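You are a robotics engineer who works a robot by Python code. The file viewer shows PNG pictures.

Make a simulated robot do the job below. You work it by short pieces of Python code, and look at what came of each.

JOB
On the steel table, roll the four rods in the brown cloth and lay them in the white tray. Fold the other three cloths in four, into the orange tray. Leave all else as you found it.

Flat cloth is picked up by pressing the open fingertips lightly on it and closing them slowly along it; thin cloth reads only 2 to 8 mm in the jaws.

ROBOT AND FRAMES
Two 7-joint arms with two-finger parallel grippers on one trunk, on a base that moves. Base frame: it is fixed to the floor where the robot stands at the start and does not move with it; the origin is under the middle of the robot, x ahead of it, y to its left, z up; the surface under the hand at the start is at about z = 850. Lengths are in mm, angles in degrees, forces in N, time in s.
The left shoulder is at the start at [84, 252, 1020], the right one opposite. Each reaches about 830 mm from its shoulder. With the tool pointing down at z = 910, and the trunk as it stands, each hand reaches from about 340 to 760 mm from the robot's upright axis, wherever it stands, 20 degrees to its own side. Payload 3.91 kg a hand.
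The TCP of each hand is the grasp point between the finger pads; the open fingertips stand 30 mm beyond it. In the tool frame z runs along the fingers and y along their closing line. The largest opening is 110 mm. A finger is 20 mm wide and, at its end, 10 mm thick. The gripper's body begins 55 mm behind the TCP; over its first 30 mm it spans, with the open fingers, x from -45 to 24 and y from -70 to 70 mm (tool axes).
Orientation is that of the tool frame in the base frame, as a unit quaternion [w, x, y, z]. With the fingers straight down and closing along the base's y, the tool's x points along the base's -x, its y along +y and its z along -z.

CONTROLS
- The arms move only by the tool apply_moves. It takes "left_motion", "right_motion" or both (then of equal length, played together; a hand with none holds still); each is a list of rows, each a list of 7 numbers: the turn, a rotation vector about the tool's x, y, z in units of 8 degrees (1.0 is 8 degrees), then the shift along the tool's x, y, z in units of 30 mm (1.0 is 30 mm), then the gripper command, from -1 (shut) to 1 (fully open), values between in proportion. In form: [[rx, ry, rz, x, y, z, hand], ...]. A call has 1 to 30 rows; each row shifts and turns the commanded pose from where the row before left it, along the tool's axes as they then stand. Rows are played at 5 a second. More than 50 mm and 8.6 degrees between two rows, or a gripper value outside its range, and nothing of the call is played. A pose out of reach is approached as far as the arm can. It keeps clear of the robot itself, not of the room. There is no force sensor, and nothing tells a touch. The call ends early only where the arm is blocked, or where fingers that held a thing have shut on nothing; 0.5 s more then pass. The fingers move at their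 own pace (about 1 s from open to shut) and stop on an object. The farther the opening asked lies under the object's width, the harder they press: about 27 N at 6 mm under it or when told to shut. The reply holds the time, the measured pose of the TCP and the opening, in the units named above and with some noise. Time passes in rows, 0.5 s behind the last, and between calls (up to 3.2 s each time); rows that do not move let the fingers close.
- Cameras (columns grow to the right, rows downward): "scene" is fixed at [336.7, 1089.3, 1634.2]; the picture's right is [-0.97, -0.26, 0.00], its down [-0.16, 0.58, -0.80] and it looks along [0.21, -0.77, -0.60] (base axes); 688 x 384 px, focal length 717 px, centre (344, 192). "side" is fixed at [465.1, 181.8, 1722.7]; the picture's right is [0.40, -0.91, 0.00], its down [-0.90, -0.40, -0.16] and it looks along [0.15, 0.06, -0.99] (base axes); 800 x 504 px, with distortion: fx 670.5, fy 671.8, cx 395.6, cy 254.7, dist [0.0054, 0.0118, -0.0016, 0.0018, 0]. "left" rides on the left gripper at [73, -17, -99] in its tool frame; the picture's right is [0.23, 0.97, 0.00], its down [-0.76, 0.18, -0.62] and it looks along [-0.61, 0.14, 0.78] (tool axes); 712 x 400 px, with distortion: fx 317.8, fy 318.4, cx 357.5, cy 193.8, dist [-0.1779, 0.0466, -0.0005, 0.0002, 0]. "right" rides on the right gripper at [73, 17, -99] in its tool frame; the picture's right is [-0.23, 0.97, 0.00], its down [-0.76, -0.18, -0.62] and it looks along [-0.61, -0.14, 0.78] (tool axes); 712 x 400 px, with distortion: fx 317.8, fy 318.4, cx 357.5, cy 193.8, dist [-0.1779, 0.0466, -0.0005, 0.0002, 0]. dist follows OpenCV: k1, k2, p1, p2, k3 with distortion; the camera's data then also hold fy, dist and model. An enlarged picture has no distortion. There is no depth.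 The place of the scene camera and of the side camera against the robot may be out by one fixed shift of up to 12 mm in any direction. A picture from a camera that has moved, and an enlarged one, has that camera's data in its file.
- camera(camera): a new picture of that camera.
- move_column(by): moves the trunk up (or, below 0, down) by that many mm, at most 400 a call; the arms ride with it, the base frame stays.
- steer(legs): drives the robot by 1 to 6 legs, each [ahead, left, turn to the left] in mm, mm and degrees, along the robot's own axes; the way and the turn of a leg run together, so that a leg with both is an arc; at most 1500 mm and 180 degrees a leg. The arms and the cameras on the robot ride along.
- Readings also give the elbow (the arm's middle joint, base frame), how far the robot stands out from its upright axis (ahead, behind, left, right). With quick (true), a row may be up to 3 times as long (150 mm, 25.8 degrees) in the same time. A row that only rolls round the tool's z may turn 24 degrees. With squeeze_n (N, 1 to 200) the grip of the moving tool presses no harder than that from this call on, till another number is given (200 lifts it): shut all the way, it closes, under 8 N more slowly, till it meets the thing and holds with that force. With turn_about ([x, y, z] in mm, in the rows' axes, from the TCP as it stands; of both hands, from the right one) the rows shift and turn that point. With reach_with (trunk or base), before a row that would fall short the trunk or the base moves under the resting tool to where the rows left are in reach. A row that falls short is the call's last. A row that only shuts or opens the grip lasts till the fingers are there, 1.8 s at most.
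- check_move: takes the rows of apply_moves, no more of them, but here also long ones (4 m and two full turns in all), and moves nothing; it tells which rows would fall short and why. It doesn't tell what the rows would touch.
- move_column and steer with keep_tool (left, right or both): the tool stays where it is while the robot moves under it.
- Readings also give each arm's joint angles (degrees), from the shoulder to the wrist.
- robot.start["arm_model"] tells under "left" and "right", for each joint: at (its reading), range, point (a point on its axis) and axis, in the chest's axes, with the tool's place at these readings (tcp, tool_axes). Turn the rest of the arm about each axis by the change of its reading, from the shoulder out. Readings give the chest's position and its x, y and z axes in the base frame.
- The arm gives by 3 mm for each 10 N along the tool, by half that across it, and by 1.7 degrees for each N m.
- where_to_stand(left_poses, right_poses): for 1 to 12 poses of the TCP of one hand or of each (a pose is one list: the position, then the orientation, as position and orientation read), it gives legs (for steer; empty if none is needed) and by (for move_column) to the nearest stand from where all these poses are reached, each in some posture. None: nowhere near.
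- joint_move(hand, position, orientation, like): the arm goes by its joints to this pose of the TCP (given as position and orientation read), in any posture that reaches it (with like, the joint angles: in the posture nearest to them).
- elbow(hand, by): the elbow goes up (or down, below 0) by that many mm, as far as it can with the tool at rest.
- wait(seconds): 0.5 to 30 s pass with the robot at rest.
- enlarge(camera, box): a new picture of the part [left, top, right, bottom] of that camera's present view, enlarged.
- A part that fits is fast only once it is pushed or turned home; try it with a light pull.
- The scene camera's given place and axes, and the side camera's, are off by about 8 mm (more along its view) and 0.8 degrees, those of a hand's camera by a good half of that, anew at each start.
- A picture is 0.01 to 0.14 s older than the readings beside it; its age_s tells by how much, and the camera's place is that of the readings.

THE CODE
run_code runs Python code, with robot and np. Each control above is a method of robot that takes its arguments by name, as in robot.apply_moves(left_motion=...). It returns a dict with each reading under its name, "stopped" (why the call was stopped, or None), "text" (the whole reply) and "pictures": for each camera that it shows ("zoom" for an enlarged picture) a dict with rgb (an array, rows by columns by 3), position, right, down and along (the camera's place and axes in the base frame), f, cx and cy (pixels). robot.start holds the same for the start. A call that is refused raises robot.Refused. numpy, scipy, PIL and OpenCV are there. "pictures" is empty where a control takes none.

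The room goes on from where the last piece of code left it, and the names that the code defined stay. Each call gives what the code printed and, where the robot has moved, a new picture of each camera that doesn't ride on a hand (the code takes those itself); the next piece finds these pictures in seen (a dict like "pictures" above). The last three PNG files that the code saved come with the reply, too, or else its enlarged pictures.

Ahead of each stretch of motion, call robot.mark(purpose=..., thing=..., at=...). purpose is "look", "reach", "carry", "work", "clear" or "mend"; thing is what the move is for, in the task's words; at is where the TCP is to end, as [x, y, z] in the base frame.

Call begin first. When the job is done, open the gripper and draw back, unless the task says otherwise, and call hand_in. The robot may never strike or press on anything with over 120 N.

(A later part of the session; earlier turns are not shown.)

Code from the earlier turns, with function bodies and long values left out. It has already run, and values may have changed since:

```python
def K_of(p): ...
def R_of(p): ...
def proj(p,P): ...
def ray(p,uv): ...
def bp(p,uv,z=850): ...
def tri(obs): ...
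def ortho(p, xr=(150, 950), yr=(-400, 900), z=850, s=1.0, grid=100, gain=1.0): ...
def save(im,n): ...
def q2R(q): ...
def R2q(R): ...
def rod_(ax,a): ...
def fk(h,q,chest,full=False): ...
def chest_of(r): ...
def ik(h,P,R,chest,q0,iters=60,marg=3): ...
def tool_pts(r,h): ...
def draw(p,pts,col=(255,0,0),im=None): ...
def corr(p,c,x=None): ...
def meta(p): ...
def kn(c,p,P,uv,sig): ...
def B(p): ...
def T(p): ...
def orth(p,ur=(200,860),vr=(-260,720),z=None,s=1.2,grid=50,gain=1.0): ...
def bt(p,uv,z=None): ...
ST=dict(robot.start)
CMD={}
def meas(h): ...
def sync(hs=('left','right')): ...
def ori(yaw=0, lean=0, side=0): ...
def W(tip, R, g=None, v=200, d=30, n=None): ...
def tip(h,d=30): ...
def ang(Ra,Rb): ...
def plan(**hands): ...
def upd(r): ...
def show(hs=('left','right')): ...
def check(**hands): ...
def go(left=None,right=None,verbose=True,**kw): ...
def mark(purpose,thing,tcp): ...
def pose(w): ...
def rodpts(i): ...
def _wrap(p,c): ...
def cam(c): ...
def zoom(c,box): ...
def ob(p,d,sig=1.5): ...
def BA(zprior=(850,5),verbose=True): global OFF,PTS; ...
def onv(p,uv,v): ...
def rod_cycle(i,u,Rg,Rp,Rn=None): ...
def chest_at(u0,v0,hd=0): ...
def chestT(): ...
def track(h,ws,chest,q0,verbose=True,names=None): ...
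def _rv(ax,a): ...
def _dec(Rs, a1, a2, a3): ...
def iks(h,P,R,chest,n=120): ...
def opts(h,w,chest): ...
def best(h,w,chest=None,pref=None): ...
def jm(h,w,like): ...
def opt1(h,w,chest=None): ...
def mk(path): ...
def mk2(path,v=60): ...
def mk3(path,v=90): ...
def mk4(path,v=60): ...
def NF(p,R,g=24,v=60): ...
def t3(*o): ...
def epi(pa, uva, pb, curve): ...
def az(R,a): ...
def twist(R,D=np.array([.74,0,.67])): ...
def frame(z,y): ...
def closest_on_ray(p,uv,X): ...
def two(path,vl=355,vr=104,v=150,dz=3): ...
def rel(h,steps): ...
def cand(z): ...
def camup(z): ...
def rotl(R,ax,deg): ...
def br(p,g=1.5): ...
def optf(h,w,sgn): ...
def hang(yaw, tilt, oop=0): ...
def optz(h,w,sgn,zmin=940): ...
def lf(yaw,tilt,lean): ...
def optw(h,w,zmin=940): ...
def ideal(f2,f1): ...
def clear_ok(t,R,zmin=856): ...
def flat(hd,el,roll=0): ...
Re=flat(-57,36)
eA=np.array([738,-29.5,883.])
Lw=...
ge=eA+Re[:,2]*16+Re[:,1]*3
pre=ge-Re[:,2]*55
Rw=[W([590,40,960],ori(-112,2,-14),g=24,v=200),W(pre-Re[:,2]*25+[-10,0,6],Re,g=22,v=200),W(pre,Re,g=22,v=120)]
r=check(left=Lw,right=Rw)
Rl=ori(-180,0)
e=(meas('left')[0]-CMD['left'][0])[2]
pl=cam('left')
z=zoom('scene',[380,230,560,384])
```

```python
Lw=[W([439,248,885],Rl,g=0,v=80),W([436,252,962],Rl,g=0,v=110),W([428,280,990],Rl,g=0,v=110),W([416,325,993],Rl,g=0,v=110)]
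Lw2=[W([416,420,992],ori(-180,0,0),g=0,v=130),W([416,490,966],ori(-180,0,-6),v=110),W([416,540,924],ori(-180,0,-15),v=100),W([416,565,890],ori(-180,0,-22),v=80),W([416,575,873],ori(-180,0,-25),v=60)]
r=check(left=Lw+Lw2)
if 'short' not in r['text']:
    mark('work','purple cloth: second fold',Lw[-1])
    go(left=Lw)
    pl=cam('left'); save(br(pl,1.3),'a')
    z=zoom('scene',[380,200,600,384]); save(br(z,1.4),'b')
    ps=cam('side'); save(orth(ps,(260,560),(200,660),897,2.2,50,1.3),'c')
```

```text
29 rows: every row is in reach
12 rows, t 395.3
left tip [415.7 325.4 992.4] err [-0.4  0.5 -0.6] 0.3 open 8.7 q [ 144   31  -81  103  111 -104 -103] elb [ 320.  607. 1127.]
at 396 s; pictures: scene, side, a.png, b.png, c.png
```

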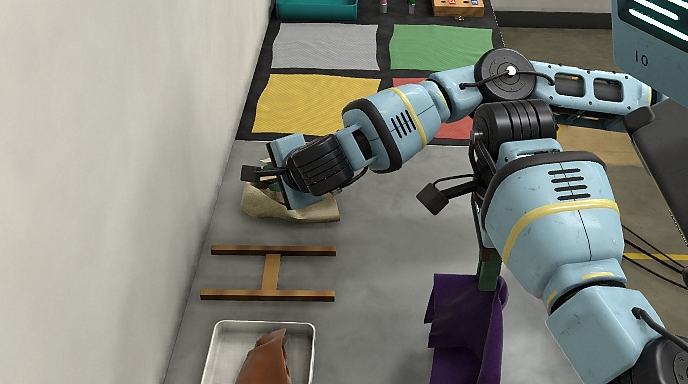

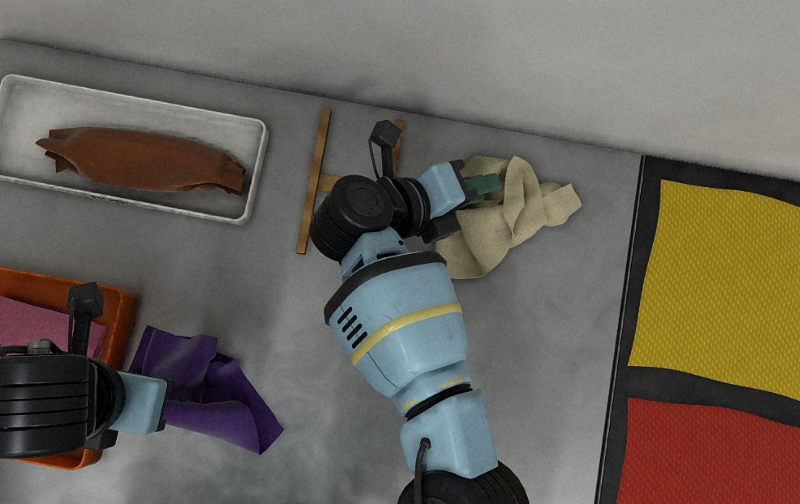

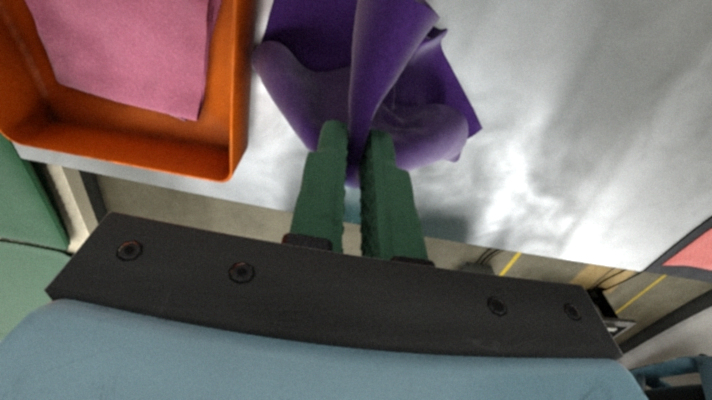

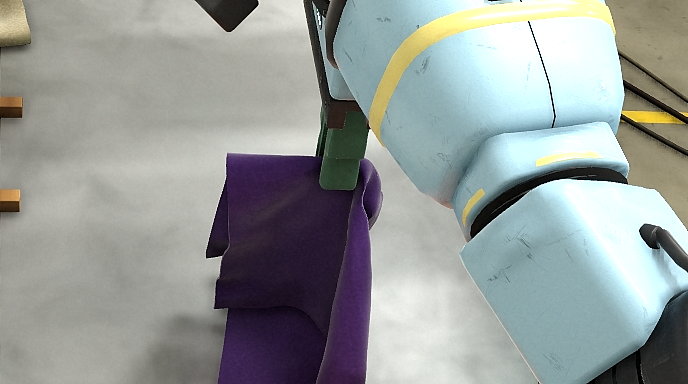

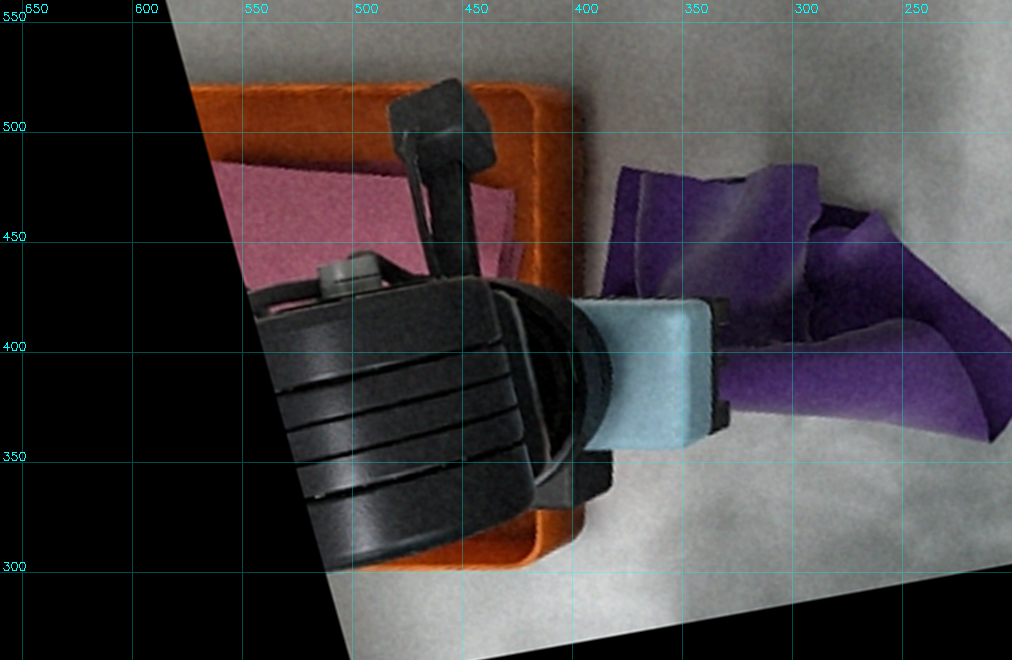

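```python
Lw=[W([412,315,1050],ori(-190,3),g=0,v=120),W([405,295,1115],ori(-208,7),g=0,v=120),W([400,285,1140],ori(-220,10),g=0,v=80)]
Rw=[W([660,0,960],ori(-120,10,-20),g=26,v=200),W([580,50,985],ori(-85,-8,25),g=30,v=200),W([520,130,985],camup([-0.5,0.85,-0.1]),g=30,v=200)]
r=check(left=Lw,right=Rw)
if 'short' not in r['text']:
    mark('mend','purple cloth: take a corner again',Rw[-1])
    go(left=Lw,right=Rw)
    pl=cam('left'); pr=cam('right'); save(np.vstack([br(pl,1.3),br(pr,1.3)]),'a')
```

```text
25 rows: every row is in reach
25 rows, t 401.6
left tip [ 399.6  285.3 1138.9] err [-0.4  0.3 -1.1] 0.1 open 8.4 q [ 156   19  -70   89  112 -116 -141] elb [ 307.  546. 1200.]
right tip [520.3 128.8 985.2] err [ 0.5 -1.1  0.2] 0.3 open 27.8 q [113  26 -66  55 -25  96 -81] elb [ 344. -165.  969.]
at 402 s; pictures: scene, side, a.png
```

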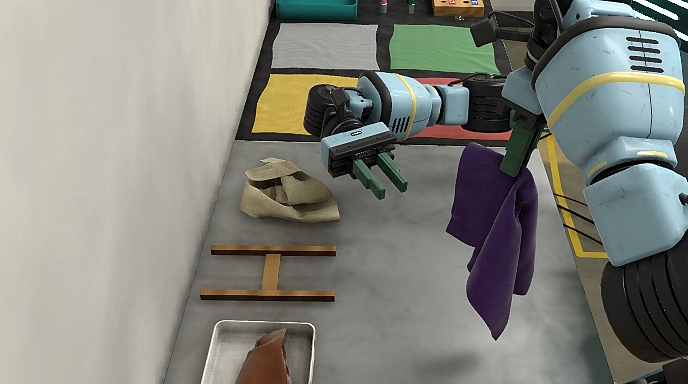

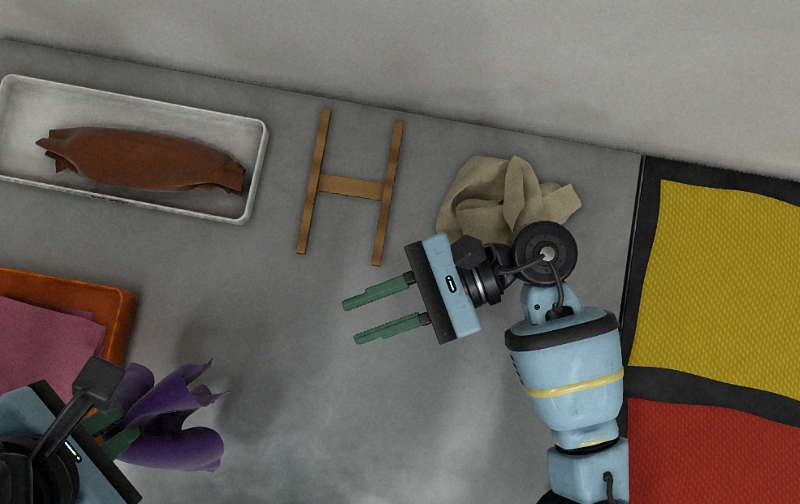

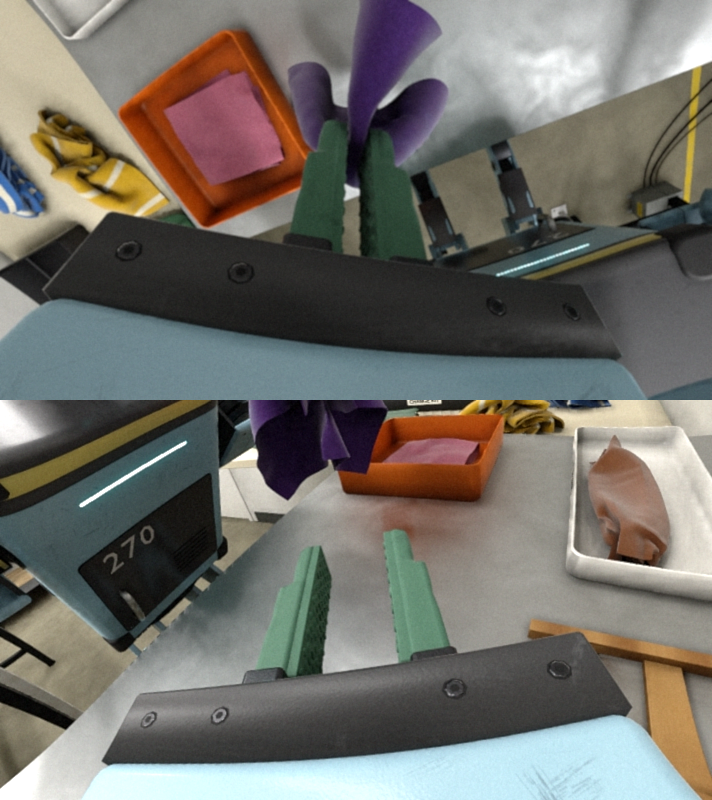

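```python
A1=zoom('scene',[420,130,560,270]); save(br(A1,1.7),'a')
A4=zoom('side',[130,340,250,440]); save(br(A4,1.8),'b')
A5=zoom('right',[240,0,410,110]); save(br(A5,1.9),'c')
```

```text
at 402 s; pictures: a.png, b.png, c.png
```

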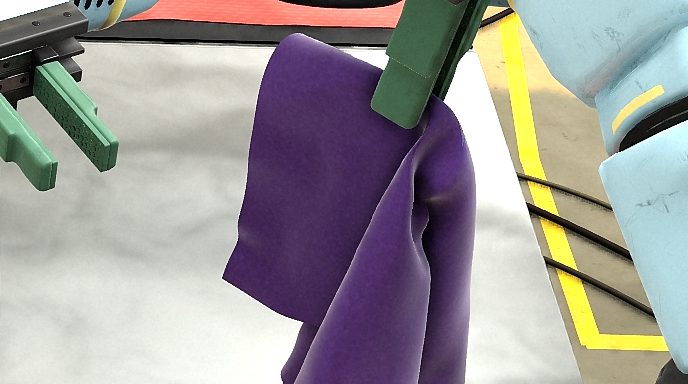

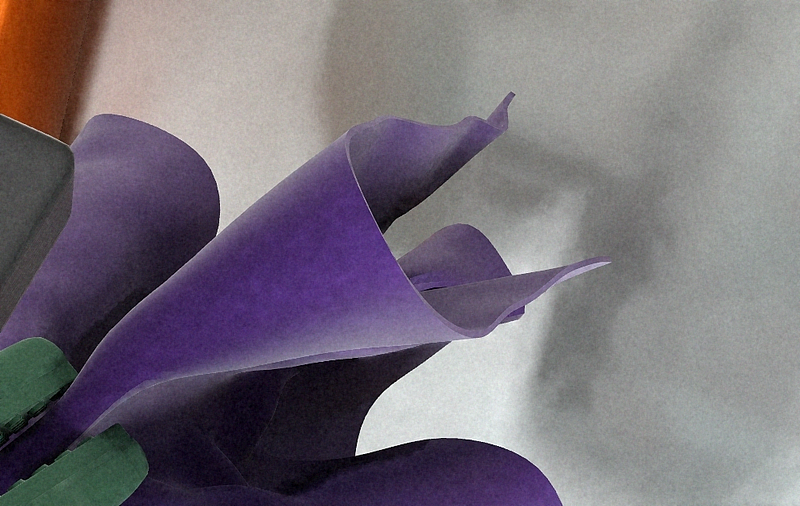

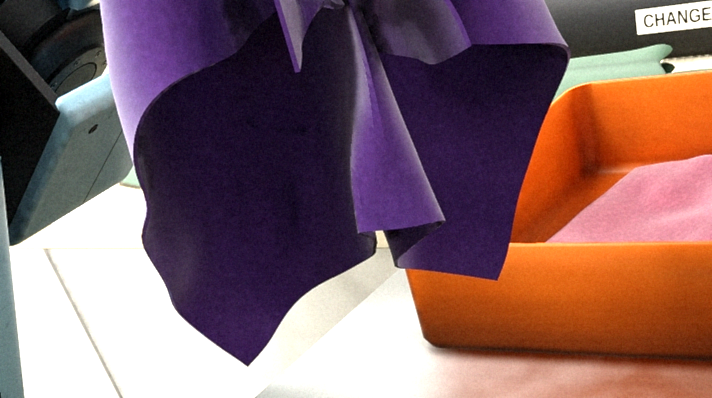

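```python
kL=t3((A1,(222,277)),(A4,(513,93)),(A5,(471,44)))
kR=t3((A4,(610,262)),(A5,(297,71)))
print('L lower'); 
for uv in [(470,155),(430,195),(395,222)]: epi(A4,uv,A1,[(222,277),(275,310),(303,322),(320,326)])
print('L top')
for uv in [(238,240),(240,220),(247,170),(258,100)]: epi(A1,uv,A4,[(513,93),(507,105),(505,128),(470,117),(440,126),(400,117),(355,127)])
print('R edges')
for uv in [(289,40),(280,5)]: epi(A5,uv,A4,[(610,262),(585,262),(560,277),(510,310),(485,333),(455,330)])
for uv in [(302,40),(318,10)]: epi(A5,uv,A4,[(610,262),(560,270),(490,280),(420,290)])
```

```text
[ 462.2  256.1 1017.3] [0.3 2.3 2.1]
[ 433.8  227.8 1023.3] [1.6 1.6]
L lower
[ 450.2  264.  1014.4] 0.0
[ 440.9  270.7 1012.8] 0.2
[ 434.1  276.5 1013. ] 0.0
L top
[ 457.4  261.1 1044.4] 0.0
[ 457.4  259.3 1054.9] 0.0
[ 457.6  262.2 1086.3] 0.0
[ 456.9  255.7 1120.7] 1.2
R edges
[ 434.7  226.7 1029.5] 1.2
[ 435.6  225.5 1036.2] 0.7
[ 435.2  228.4 1028.5] 0.0
[ 430.3  242.7 1030.6] 0.0
at 402 s; pictures: none, as the robot has not moved
```

```python
def cu(hd,pitch): 
    h=np.radians(hd); e=np.radians(pitch); return camup([np.cos(h)*np.cos(e),np.sin(h)*np.cos(e),np.sin(e)])
Rq=cu(112,18)
k=kR+np.array([-5,3,-2]); gq=k+Rq@np.array([3,0,18]); preq=gq-Rq[:,2]*45
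print(optz('right',W(gq,Rq),1,900))
Rw=[W(preq-Rq[:,2]*40+[8,0,3],cu(115,10),g=26,v=150),W(preq,Rq,g=26,v=100)]
r=check(right=Rw)
if 'short' not in r['text']:
    mark('mend','purple cloth: take a corner again',W(gq,Rq))
    go(right=Rw)
    C1=zoom('right',[270,40,450,180]); save(br(C1,1.8),'a')
    C2=zoom('side',[170,345,290,425]); save(br(C2,1.7),'b')
    C3=zoom('scene',[400,160,520,270]); save(br(C3,1.5),'c')
```

```text
(57, array([ 113,   34,  -84,   95,   12,   53, -103]), array([ 326., -202.,  964.]))
6 rows: every row is in reach
STOPPED stopped in row 6 (right hand): the arm was blocked; the commanded pose is now the measured one
clock: 404.8
left_position: [317.9, 368.7, 1169.9]
left_orientation: [-0.038, 0.97, -0.229, 0.078]
left_opening: 8.4
left_joint angles: [157.7, 19.7, -71.8, 89.0, 113.6, -114.7, -141.8]
left_elbow: [169.0, 603.0, 1204.8]
right_position: [413.2, 258.0, 1013.7]
right_orientation: [0.694, -0.272, -0.565, -0.354]
right_opening: 24.9
right_joint angles: [101.2, 35.3, -62.6, 88.1, -11.5, 66.1, -83.5]
right_elbow: [348.0, -136.0, 919.1]
right joints allow a turn about the tool's z of: [300.0, -120.0]
trunk travel left (down, up): [-281.0, 234.0]
robot x, y, heading: [-96.4, 192.4, 13.4]
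stands out: [630.0, 320.0, 410.0, 500.0]
chest position: [-27.5, 209.7, 1031.9]
chest axes: [[0.8008, 0.1899, -0.5681], [-0.2307, 0.973, 0.0], [0.5527, 0.1311, 0.823]]
stopped in row 6 (right hand): the arm was blocked; the commanded pose is now the measured one
right tip [ 449.6  182.8 1020.1] err [ 12.  -23.7   7.1] 6.0 open 24.9 q [101  35 -63  88 -12  66 -84] elb [ 307. -212.  919.]
Traceback (most recent call last):
  File "code189", line 10, in <module>
    go(right=Rw)
    ~~^^^^^^^^^^
  File "code9", line 79, in go
    print('STOPPED',r['stopped']); print(r['text']); show(o); sync(o); raise RuntimeError('stopped')
                                                                       ^^^^^^^^^^^^^^^^^^^^^^^^^^^^^
RuntimeError: stopped
at 405 s; pictures: scene, side
```

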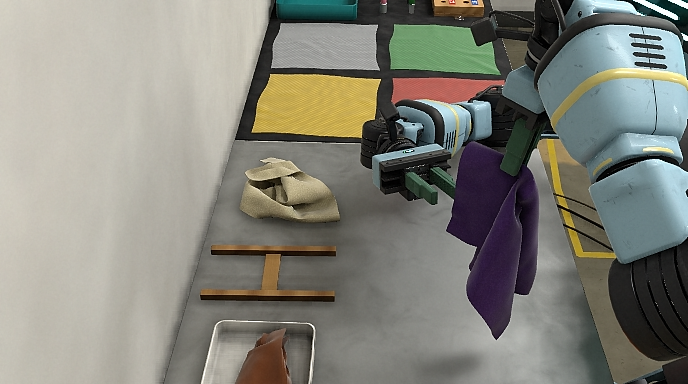

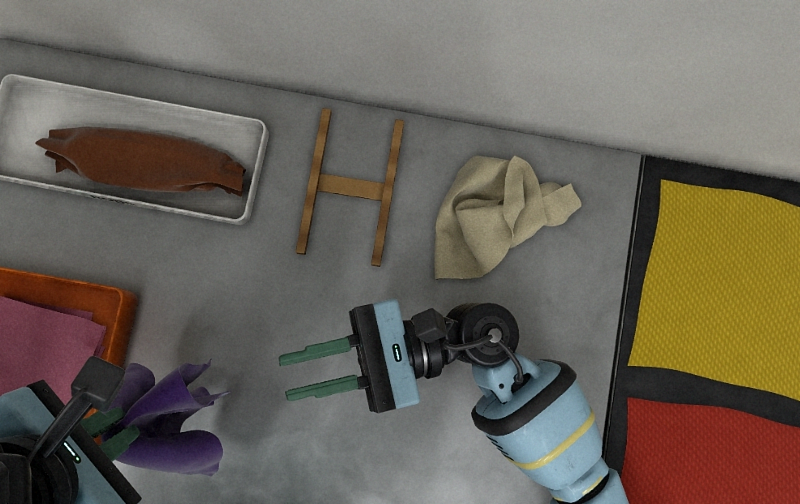

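```python
mark('mend','right elbow clear of the table',CMD['right'][0])
r=robot.elbow(hand='right',by=120); upd(r); print(r['stopped']); sync(['right']); show()
z=zoom('scene',[380,60,560,170]); save(br(z,1.1),'a')
C1=zoom('right',[270,20,450,180]); save(br(C1,1.8),'b')
C2=zoom('side',[170,335,320,425]); save(br(C2,1.7),'c')
```

```text
None
left tip [ 399.5  285.5 1140.1] err [-0.4  0.5  0.1] 0.2 open 8.4 q [ 158   20  -72   89  114 -115 -142] elb [ 303.  548. 1205.]
right tip [ 449.7  182.6 1020.1] err [0. 0. 0.] 0.0 open 24.9 q [ 129   38 -105   88   22   68 -109] elb [ 318. -223. 1035.]
at 408 s; pictures: scene, side, a.png, b.png, c.png
```

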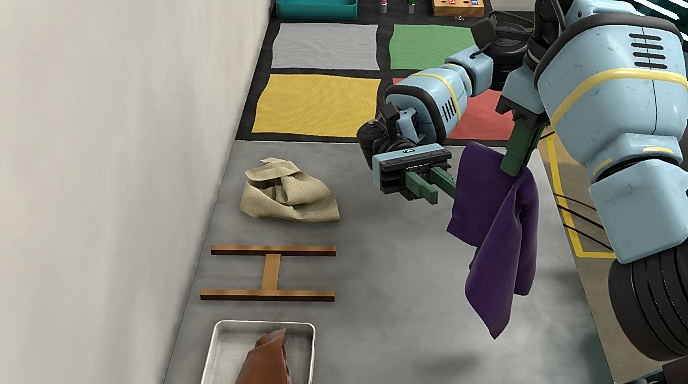

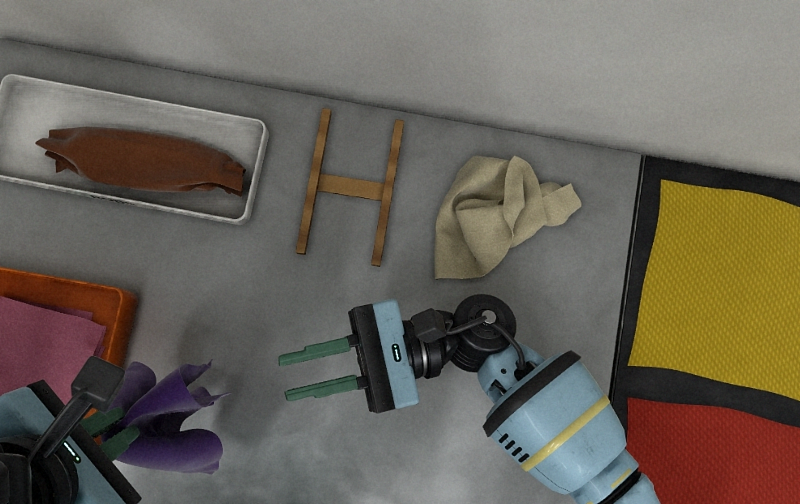

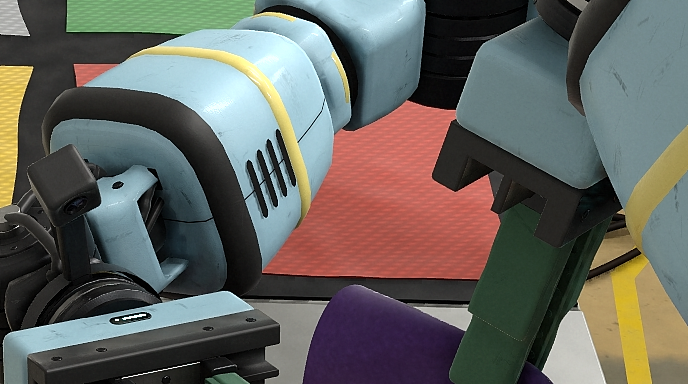

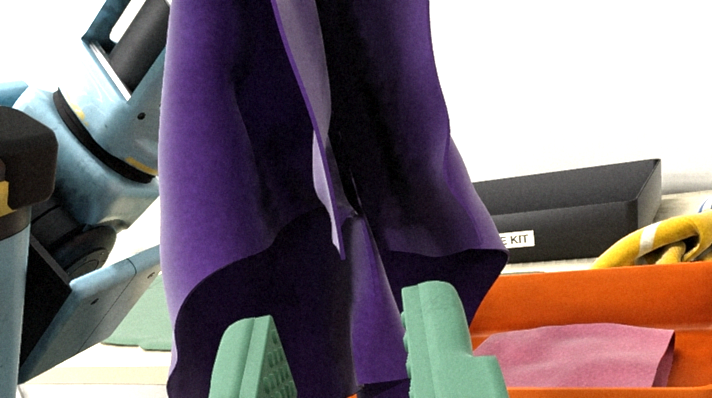

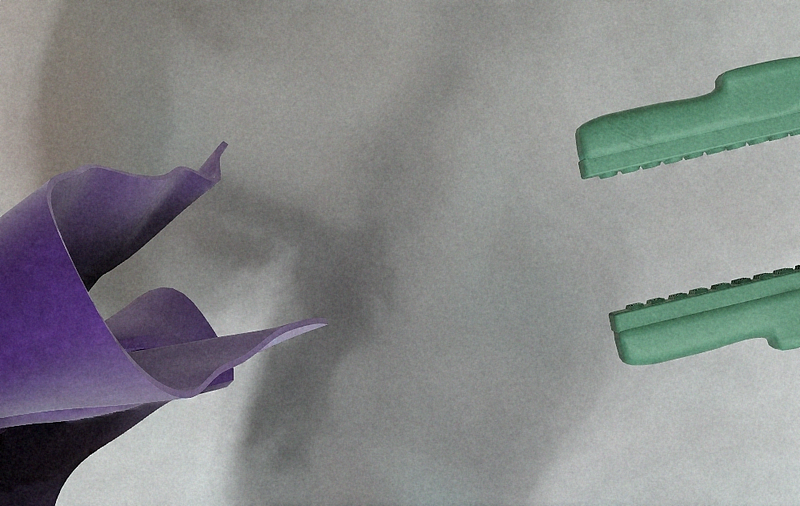

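```python
p,R=meas('right'); t=p+R[:,2]*30; g=ST['right_opening']/2
k=t3((C1,(343,260)),(C2,(326,323)))
o=t3((C1,(402,289)),(C2,(581,178))); i_=t3((C1,(270,315)),(C2,(610,314)))
bias=((R.T@(o-t)-[10,g,0])+(R.T@(i_-t)-[10,-g,0]))/2; print('bias',bias.round(1))
K=k-R@bias; print('corner',(R.T@(K-t)).round(1),K.round(1),R[:,2].round(2))
for uv in [(290,333),(230,344),(170,348)]:
    X=epi(C2,uv,C1,[(343,260),(333,240),(330,215),(314,185),(313,150)]); print('  low',(R.T@(X-t)-bias).round(1))
for uv in [(335,205),(322,150),(305,100)]:
    X=epi(C1,uv,C2,[(326,323),(300,322),(270,342),(220,372),(195,395),(170,393)]); print('  top',(R.T@(X-t)-bias).round(1))
```

```text
[ 431.3  227.3 1024.4] [2.9 2.9]
[ 466.8  184.2 1029. ] [3. 3.]
[ 443.4  173.2 1029.1] [2.6 2.6]
bias [-0.2  3.5 -3.7]
corner [-6.1 -2.4 51.8] [ 426.6  229.1 1025.3] [-0.4   0.89  0.21]
[ 427.8  233.9 1022.7] 3.1
  low [-9.3 -2.9 58.8]
[ 422.7  245.  1020. ] 4.1
  low [-14.6  -3.2  70.1]
[ 418.3  256.1 1017.5] 5.7
  low [-19.6  -2.8  81.2]
[ 417.1  248.7 1034.3] 0.0
  top [-1.8 -6.5 78.7]
[ 418.9  244.8 1049.7] 0.0
  top [14.1 -6.2 77.8]
[ 420.1  240.3 1062.7] 0.4
  top [27.9 -6.7 76.1]
at 408 s; pictures: none, as the robot has not moved
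```

```python
Rq=cu(112,17); gq=K+Rq@np.array([3,0,18])
mark('mend','purple cloth: take a corner again',W(gq,Rq))
go(right=[W(gq-Rq[:,2]*32,Rq,g=24,v=80),W(gq,Rq,g=24,v=60)])
C1=zoom('right',[280,70,440,200]); save(br(C1,1.9),'a')
C2=zoom('side',[175,360,265,420]); save(br(C2,1.7),'b')
```

```text
6 rows, t 409.4
right tip [ 420.   244.5 1032.8] err [-0.3  0.3 -0.5] 0.4 open 24.9 q [ 126   34 -101   96   28   57 -115] elb [ 331. -203. 1024.]
at 409 s; pictures: scene, side, a.png, b.png
```

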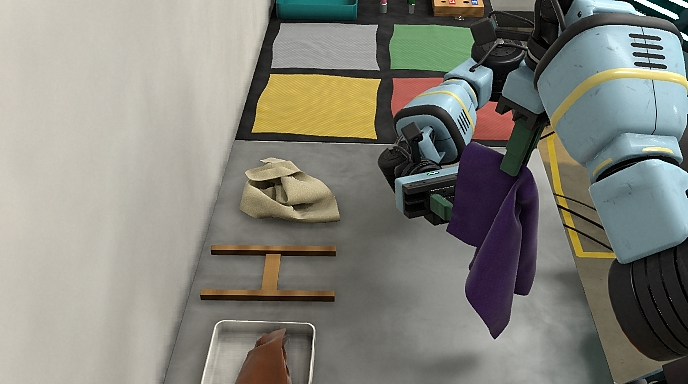

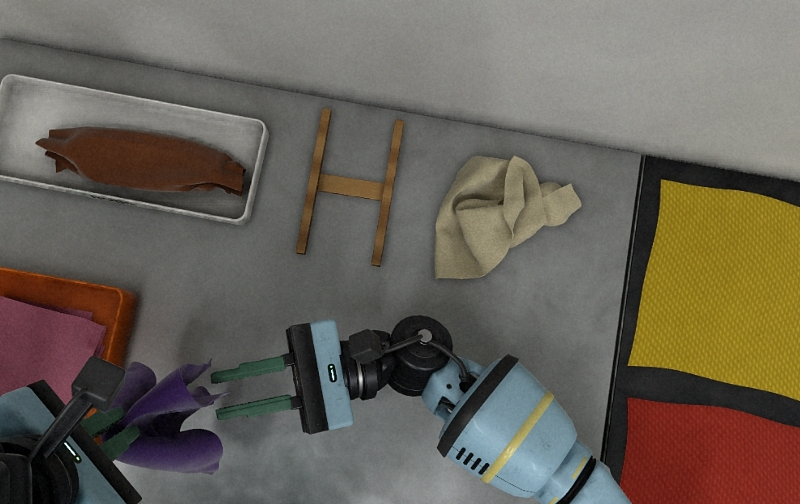

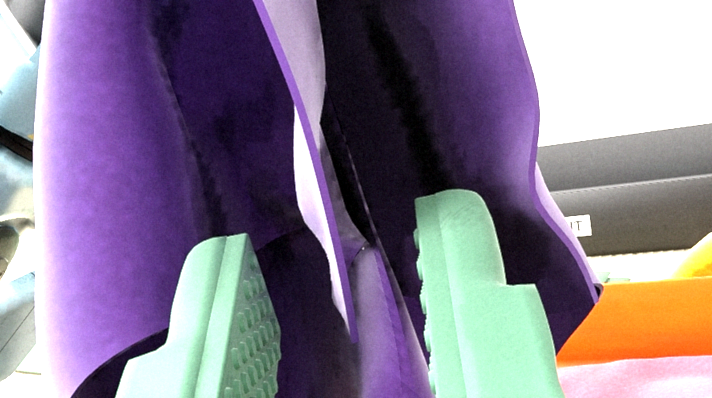

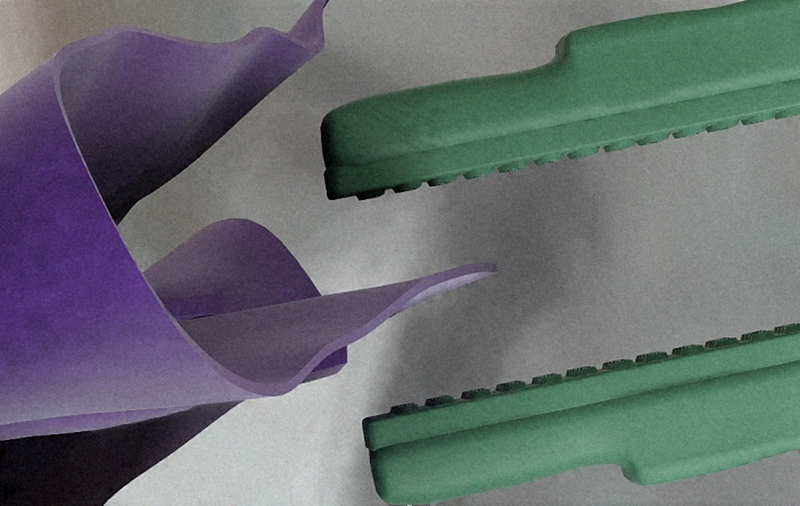

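```python
def cd(hd,pitch): return rotl(cu(hd,pitch),(0,0,1),180)
go(right=[W(gq,Rq,g=0,n=3),W(gq,Rq,g=0,n=1)])
RL0=CMD['left'][1]
Lw=[W([398,290,1148],RL0,g=30,n=3),W([405,365,1120],ori(-185,8),g=35,v=220),W([425,385,1060],ori(-130,12,-12),g=35),W([445,350,1005],ori(-85,22,-35),g=35),W([450,315,985],cd(-55,-22),g=35)]
Rw=[W(gq,Rq,g=0,n=3),W([440,225,1050],cu(108,-15),g=0,v=200),W([475,190,1110],ori(-100,12,25),g=0),W([500,165,1175],ori(-150,20,0),g=0),W([510,155,1200],ori(-198,22,-10),g=0,v=100)]
r=check(left=Lw,right=Rw)
print(optz('left',Lw[-1],-1),optz('left',Lw[-1],1),optz('right',Rw[-1],1))
```

```text
4 rows, t 410.8
right tip [ 420.1  244.4 1033.1] err [-0.3  0.1 -0.2] 0.4 open 2.0 q [ 126   34 -101   96   28   57 -115] elb [ 331. -203. 1024.]
34 rows: every row is in reach
(29, array([ 97,  60, -48, 135,  73, -46,  20]), array([210., 740., 952.])) (25, array([ 144,   66, -101,  135, -110,   25, -147]), array([ 190.,  756., 1067.])) (3, array([167,   4, -87,  57, -81, 112,  68]), array([ 283.,  -35., 1249.]))
at 411 s; pictures: scene, side
```

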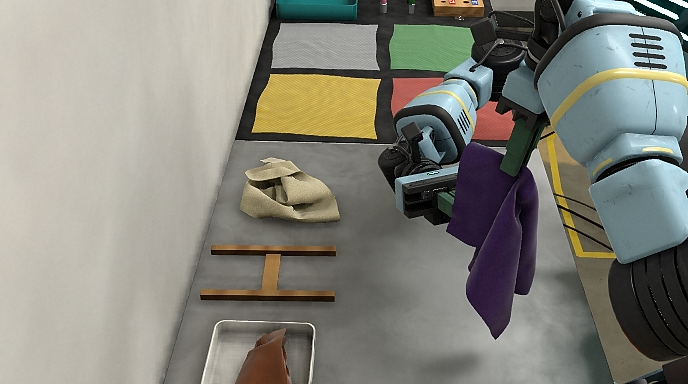

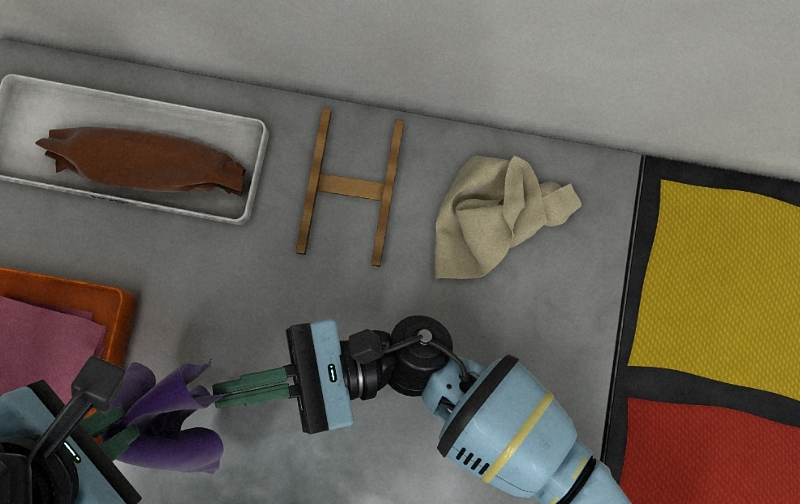

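```python
Lw[-1]=W([450,325,995],cd(-58,-35),g=35); Lw[-2]=W([445,355,1015],ori(-88,18,-30),g=35)
r=check(left=Lw,right=Rw)
if 'short' not in r['text']:
    mark('mend','purple cloth: hang it out by one corner',Rw[-1])
    go(left=Lw,right=Rw)
    pl=cam('left'); pr=cam('right'); save(np.vstack([br(pl,1.3),br(pr,1.3)]),'a')
```

```text
33 rows: every row is in reach
33 rows, t 419.3
left tip [448.7 325.  994.8] err [-1.2  0.1 -0.2] 0.2 open 33.3 q [137  63 -84 129  95 -45  13] elb [ 211.  745. 1063.]
right tip [ 508.6  157.1 1198.6] err [-1.4  2.3 -1.5] 0.4 open 2.0 q [170   4 -93  57 -76 109  68] elb [ 272.  -34. 1259.]
at 420 s; pictures: scene, side, a.png
```

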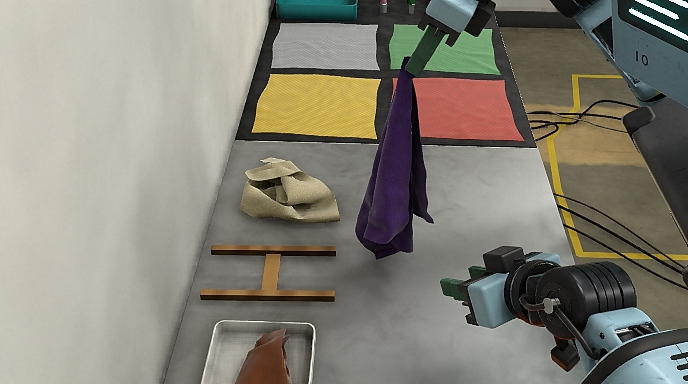

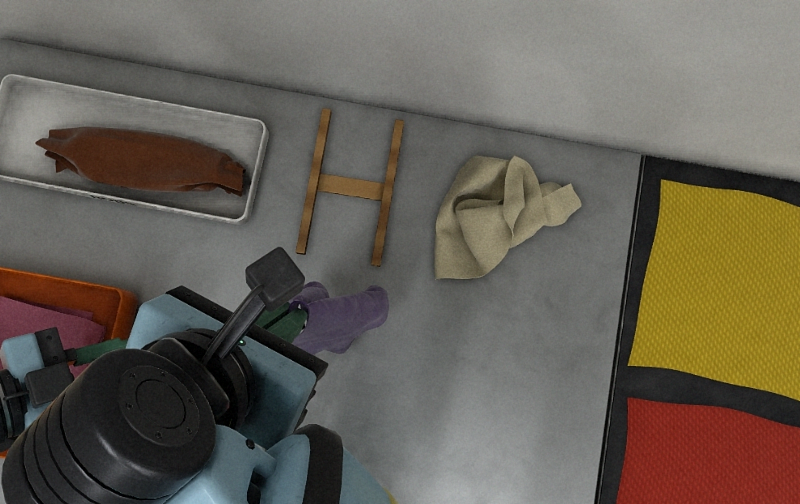

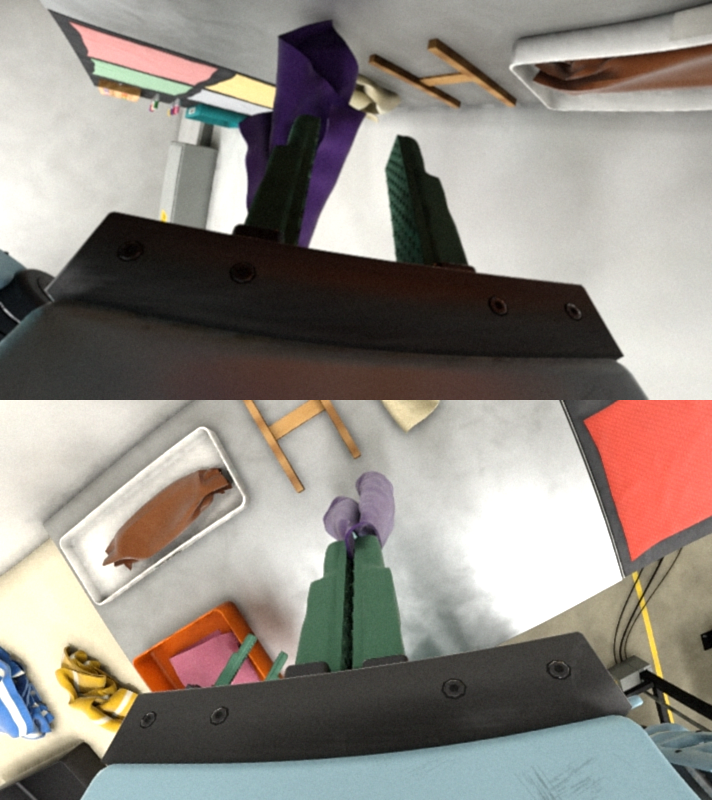

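```python
A1=zoom('scene',[335,165,465,270]); save(br(A1,2.0),'a')
A2=zoom('scene',[350,45,470,170]); save(br(A2,2.0),'b')
A3=zoom('left',[210,10,400,200]); save(br(A3,2.2),'c')
```

```text
at 425 s; pictures: a.png, b.png, c.png
```

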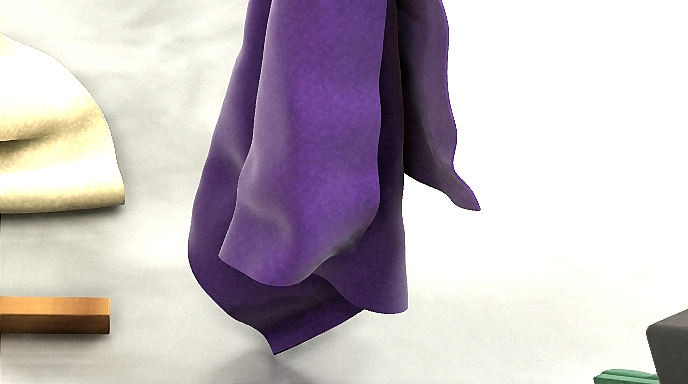

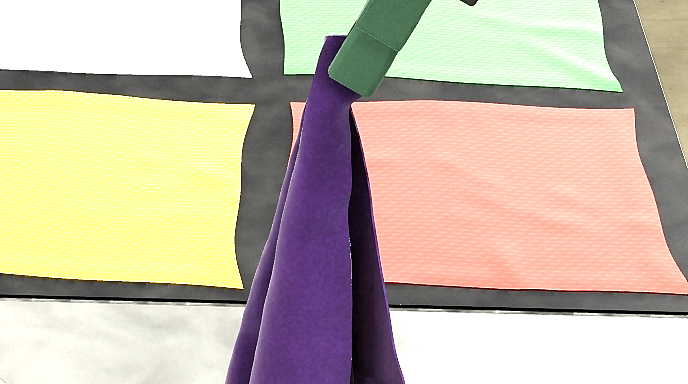

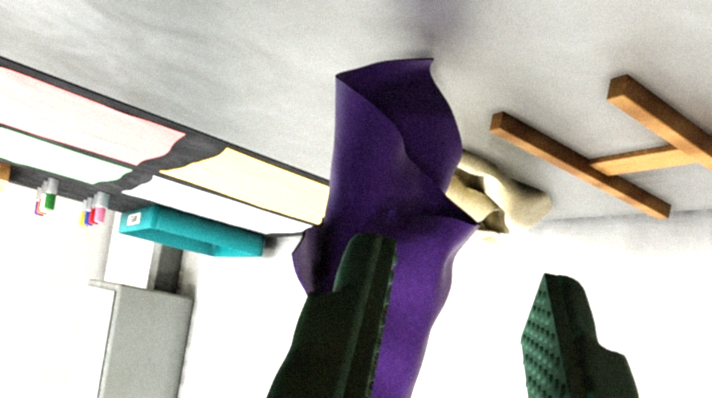

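```python
A4=zoom('side',[275,270,405,365]); save(br(A4,1.6),'a')
A5=zoom('right',[300,60,420,170]); save(br(A5,1.3),'b')
```

```text
at 425 s; pictures: a.png, b.png
```

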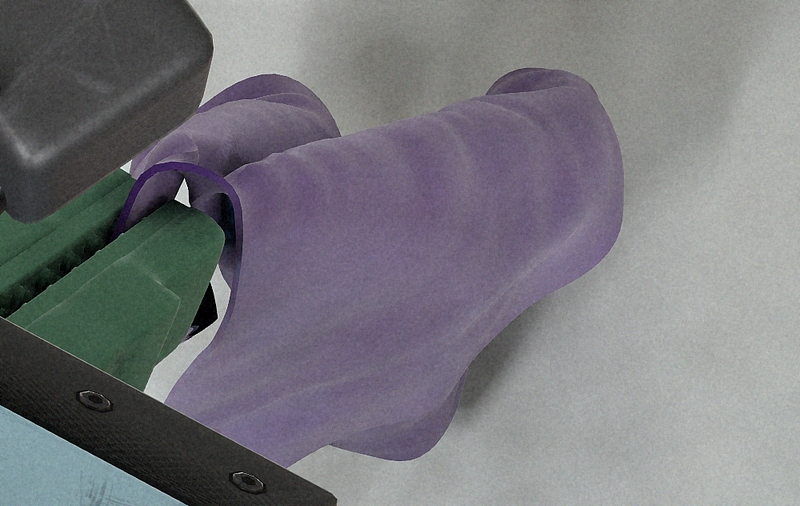

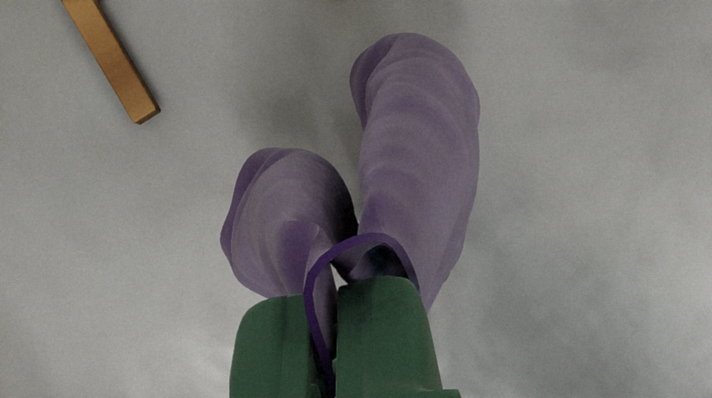

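```python
A6=zoom('scene',[380,190,445,245]); save(br(A6,2.2),'a')
A7=zoom('left',[225,70,375,170]); save(br(A7,3.0),'b')
kH=t3((A1,(480,208)),(A3,(303,232)))
t3((A1,(219,256)),(A3,(477,225))); t3((A1,(275,354)),(A3,(432,59))); t3((A1,(406,310)),(A3,(336,76)))
```

```text
[465.4 184.3 971.4] [2.1 2.1]
[565.4 177.6 938.4] [0.5 0.5]
[539.4 141.9 852.1] [1.1 1.1]
[485.  147.7 886.4] [0.1 0.1]
at 425 s; pictures: a.png, b.png
```

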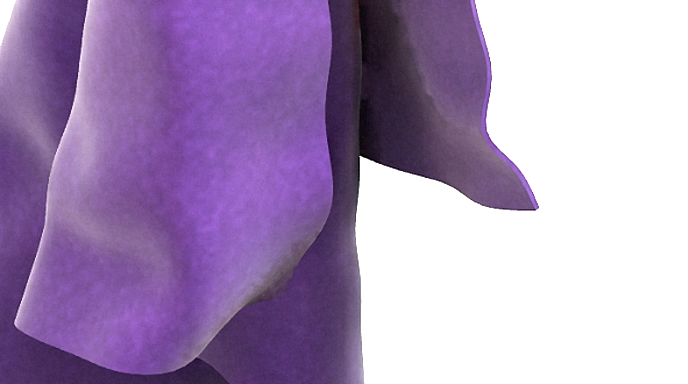

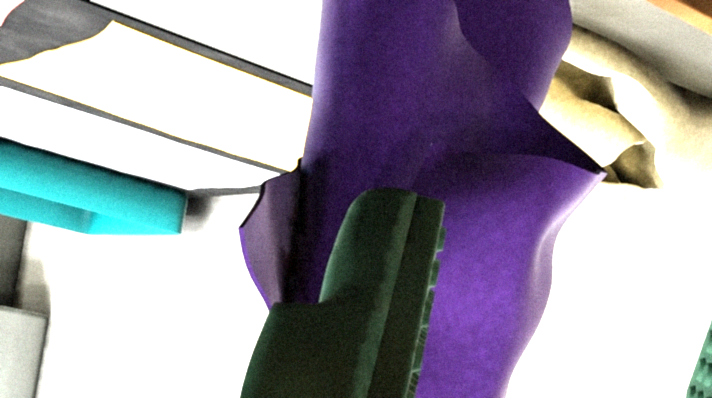

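```python
kH=t3((A6,(538,208)),(A7,(241,229)))
for uv in [(482,204),(460,190),(410,170),(362,155)]: epi(A6,uv,A7,[(241,229),(258,200),(262,185),(285,172),(298,170),(302,158)])
for uv in [(520,172),(490,135),(490,70)]: epi(A6,uv,A7,[(241,229),(245,255),(258,285),(272,305),(280,330)])
for hd in (-20,-35,-50):
    Rk=cd(hd,-20); g=kH+Rk@np.array([-7,0,18])
    r=check(left=[W(g-Rk[:,2]*60,Rk,g=30),W(g,Rk,g=30)]); print(hd,optz('left',W(g,Rk),-1,980))
```

```text
[461.4 190.2 981.4] [0.8 0.8]
[470.4 176.5 971.5] 0.0
[474.2 168.  968.2] 0.0
[483.4 154.2 962. ] 0.0
[492.7 143.6 957.2] 0.0
[466.3 192.6 992.5] 0.9
[471.5 180.1 991.7] 1.0
[474.  165.5 993.4] 5.4
8 rows: every row is in reach
-20 (30, array([139,  21, -96, 130,  30, -85,  98]), array([ 350.,  553., 1099.]))
6 rows: every row is in reach
-35 (33, array([116,  28, -74, 131,  28, -74,  68]), array([342., 595., 981.]))
5 rows: every row is in reach
-50 (35, array([117,  36, -75, 129,  39, -52,  56]), array([322., 635., 993.]))
at 425 s; pictures: scene, side
```

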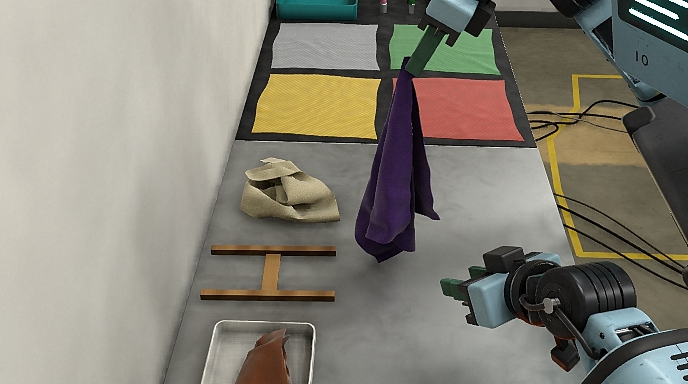

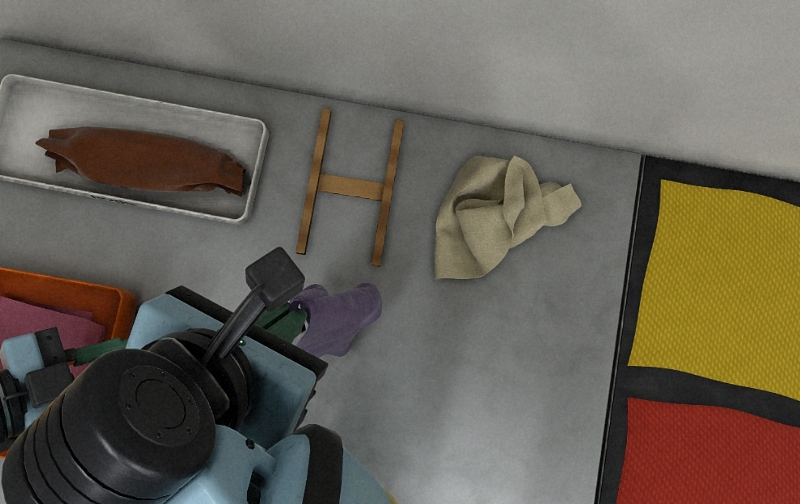

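```python
from scipy.optimize import least_squares
def qnow(h): return np.array(ST[h+'_joint angles'],float)
ch=chestT()
q0=qnow('right'); P0,R0_=fk('right',q0,ch); print((P0-meas('right')[0]).round(1),ang(R0_,meas('right')[1]))
for t,R in (([500,105,1130],ori(-90,8,14)),([500,105,1130],ori(-80,8,35)),([334,103,956],ori(-70,-3,20)),([334,103,956],ori(-80,-3,30)),([480,115,863],ori(-90,-38,10))):
    print(t,optz('right',W(t,R),-1,1000))
def jpath(h,q0,q1,tips,N):
    out=[]; q=q0.copy()
    for i in range(1,N+1):
        s=i/N; qw=q0+(q1-q0)*s; tp=tips(s)
        def f(x):
            qq=np.r_[x,qw[4:]]; P,R,pts,_=fk(h,qq,ch,True)
            return np.r_[P+30*R[:,2]-tp,(x-qw[:4])*0.02,(x[0]-min(x[0],160))*1.0,(pts[3][2]-1190)*0.01]
        x=least_squares(f,q[:4]).x; q=np.r_[x,qw[4:]]; P,R,pts,_=fk(h,q,ch,True); out.append((q.copy(),P+30*R[:,2],R,pts[3]))
    return out
o=optz('right',W([500,105,1130],ori(-85,8,25)),-1,1000); q1=o[1].astype(float); print(q1)
tips=lambda s: np.array([510,155,1200])+(np.array([515,150,1110])-[510,155,1200])*min(1,s*2.5)+np.array([-15,-45,20])*max(0,(s-0.6)/0.4)
JP=jpath('right',q0,q1,tips,12)
for q,t,R,e in JP: print(q.round(),t.round(),'z',R[:,2].round(2),'x',R[:,0].round(2),e.round())
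```

```text
[-0.  -0.3  0.3] 0.046533747735920034
[500, 105, 1130] (13, array([ 157,   26,  -82,   75,  115, -101,  148]), array([ 301., -158., 1191.]))
[500, 105, 1130] (24, array([144,  35, -67,  83, 116, -91, 142]), array([ 307., -209., 1127.]))
[334, 103, 956] (23, array([147,  48, -88, 126, 120, -77, 149]), array([ 265., -267., 1118.]))
[334, 103, 956] (20, array([149,  54, -93, 128, 123, -66, 152]), array([ 238., -294., 1112.]))
[480, 115, 863] (13, array([ 141,   11, -124,   57,  151, -101,  123]), array([ 361.,  -77., 1099.]))
[151.  31. -75.  79. 116. -96. 146.]
[160.  22. -82.  68. -60.  92.  74.] [ 511.  154. 1181.] z [ 0.2   0.43 -0.88] x [ 0.95 -0.32  0.06] [ 297. -138. 1210.]
[160.  31. -92.  76. -44.  75.  81.] [ 512.  153. 1163.] z [ 0.13  0.66 -0.74] x [ 0.89 -0.41 -0.21] [ 284. -188. 1195.]
[ 160.   39. -101.   85.  -28.   58.   87.] [ 513.  152. 1144.] z [ 0.1   0.83 -0.54] x [ 0.72 -0.44 -0.54] [ 268. -228. 1177.]
[ 160.   45. -109.   95.  -12.   41.   94.] [ 514.  151. 1125.] z [ 0.15  0.93 -0.33] x [ 0.42 -0.36 -0.83] [ 251. -258. 1161.]
[ 160.   50. -115.  106.    4.   24.  100.] [ 515.  150. 1110.] z [ 0.28  0.95 -0.16] x [ 0.04 -0.18 -0.98] [ 237. -278. 1147.]
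[ 160.   53. -115.  115.   20.    7.  107.] [ 515.  150. 1110.] z [ 0.44  0.89 -0.08] x [-0.29  0.06 -0.95] [ 228. -289. 1141.]
[ 160.   53. -111.  121.   36.  -10.  113.] [ 515.  150. 1110.] z [ 0.59  0.8  -0.11] x [-0.53  0.29 -0.8 ] [ 226. -290. 1142.]
[ 160.   52. -104.  125.   52.  -28.  120.] [ 513.  143. 1113.] z [ 0.7   0.69 -0.21] x [-0.65  0.49 -0.58] [ 227. -287. 1146.]
[160.  49. -96. 123.  68. -45. 126.] [ 509.  133. 1118.] z [ 0.74  0.56 -0.37] x [-0.67  0.66 -0.34] [ 235. -275. 1157.]
[160.  44. -90. 115.  84. -62. 133.] [ 506.  124. 1122.] z [ 0.7   0.42 -0.57] x [-0.58  0.81 -0.11] [ 250. -251. 1172.]
[158.  37. -84. 101. 100. -79. 139.] [ 503.  114. 1126.] z [ 0.52  0.34 -0.79] x [-0.38  0.92  0.14] [ 272. -219. 1180.]
[155.  29. -80.  79. 116. -96. 146.] [ 500.  105. 1130.] z [ 0.17  0.34 -0.93] x [-0.07  0.94  0.33] [ 298. -179. 1180.]
at 425 s; pictures: none, as the robot has not moved
```

```python
Rk=cd(-45,-20); k=np.array([462,180,973.])
prek=k+Rk@np.array([-7,0,-50])
Lw=[W([425,262,1002],cd(-50,-27),g=34,v=150),W(prek,Rk,g=34,v=120)]
r=check(left=Lw)
if 'short' not in r['text']:
    mark('reach','purple cloth: second corner',W(k+Rk@np.array([-7,0,18]),Rk))
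    go(left=Lw)
    C1=zoom('left',[250,20,470,190]); save(br(C1,2.2),'a')
    C3=zoom('scene',[385,175,505,275]); save(br(C3,1.6),'b')
    C4=cam('right'); save(br(C4,1.2),'c')
```

```text
6 rows: every row is in reach
6 rows, t 426.6
left tip [429.5 211.9 996.6] err [-0.9  0.4 -0.1] 0.2 open 33.3 q [129  42 -83 141  36 -58  72] elb [ 302.  665. 1046.]
at 427 s; pictures: scene, side, a.png, b.png, c.png
```

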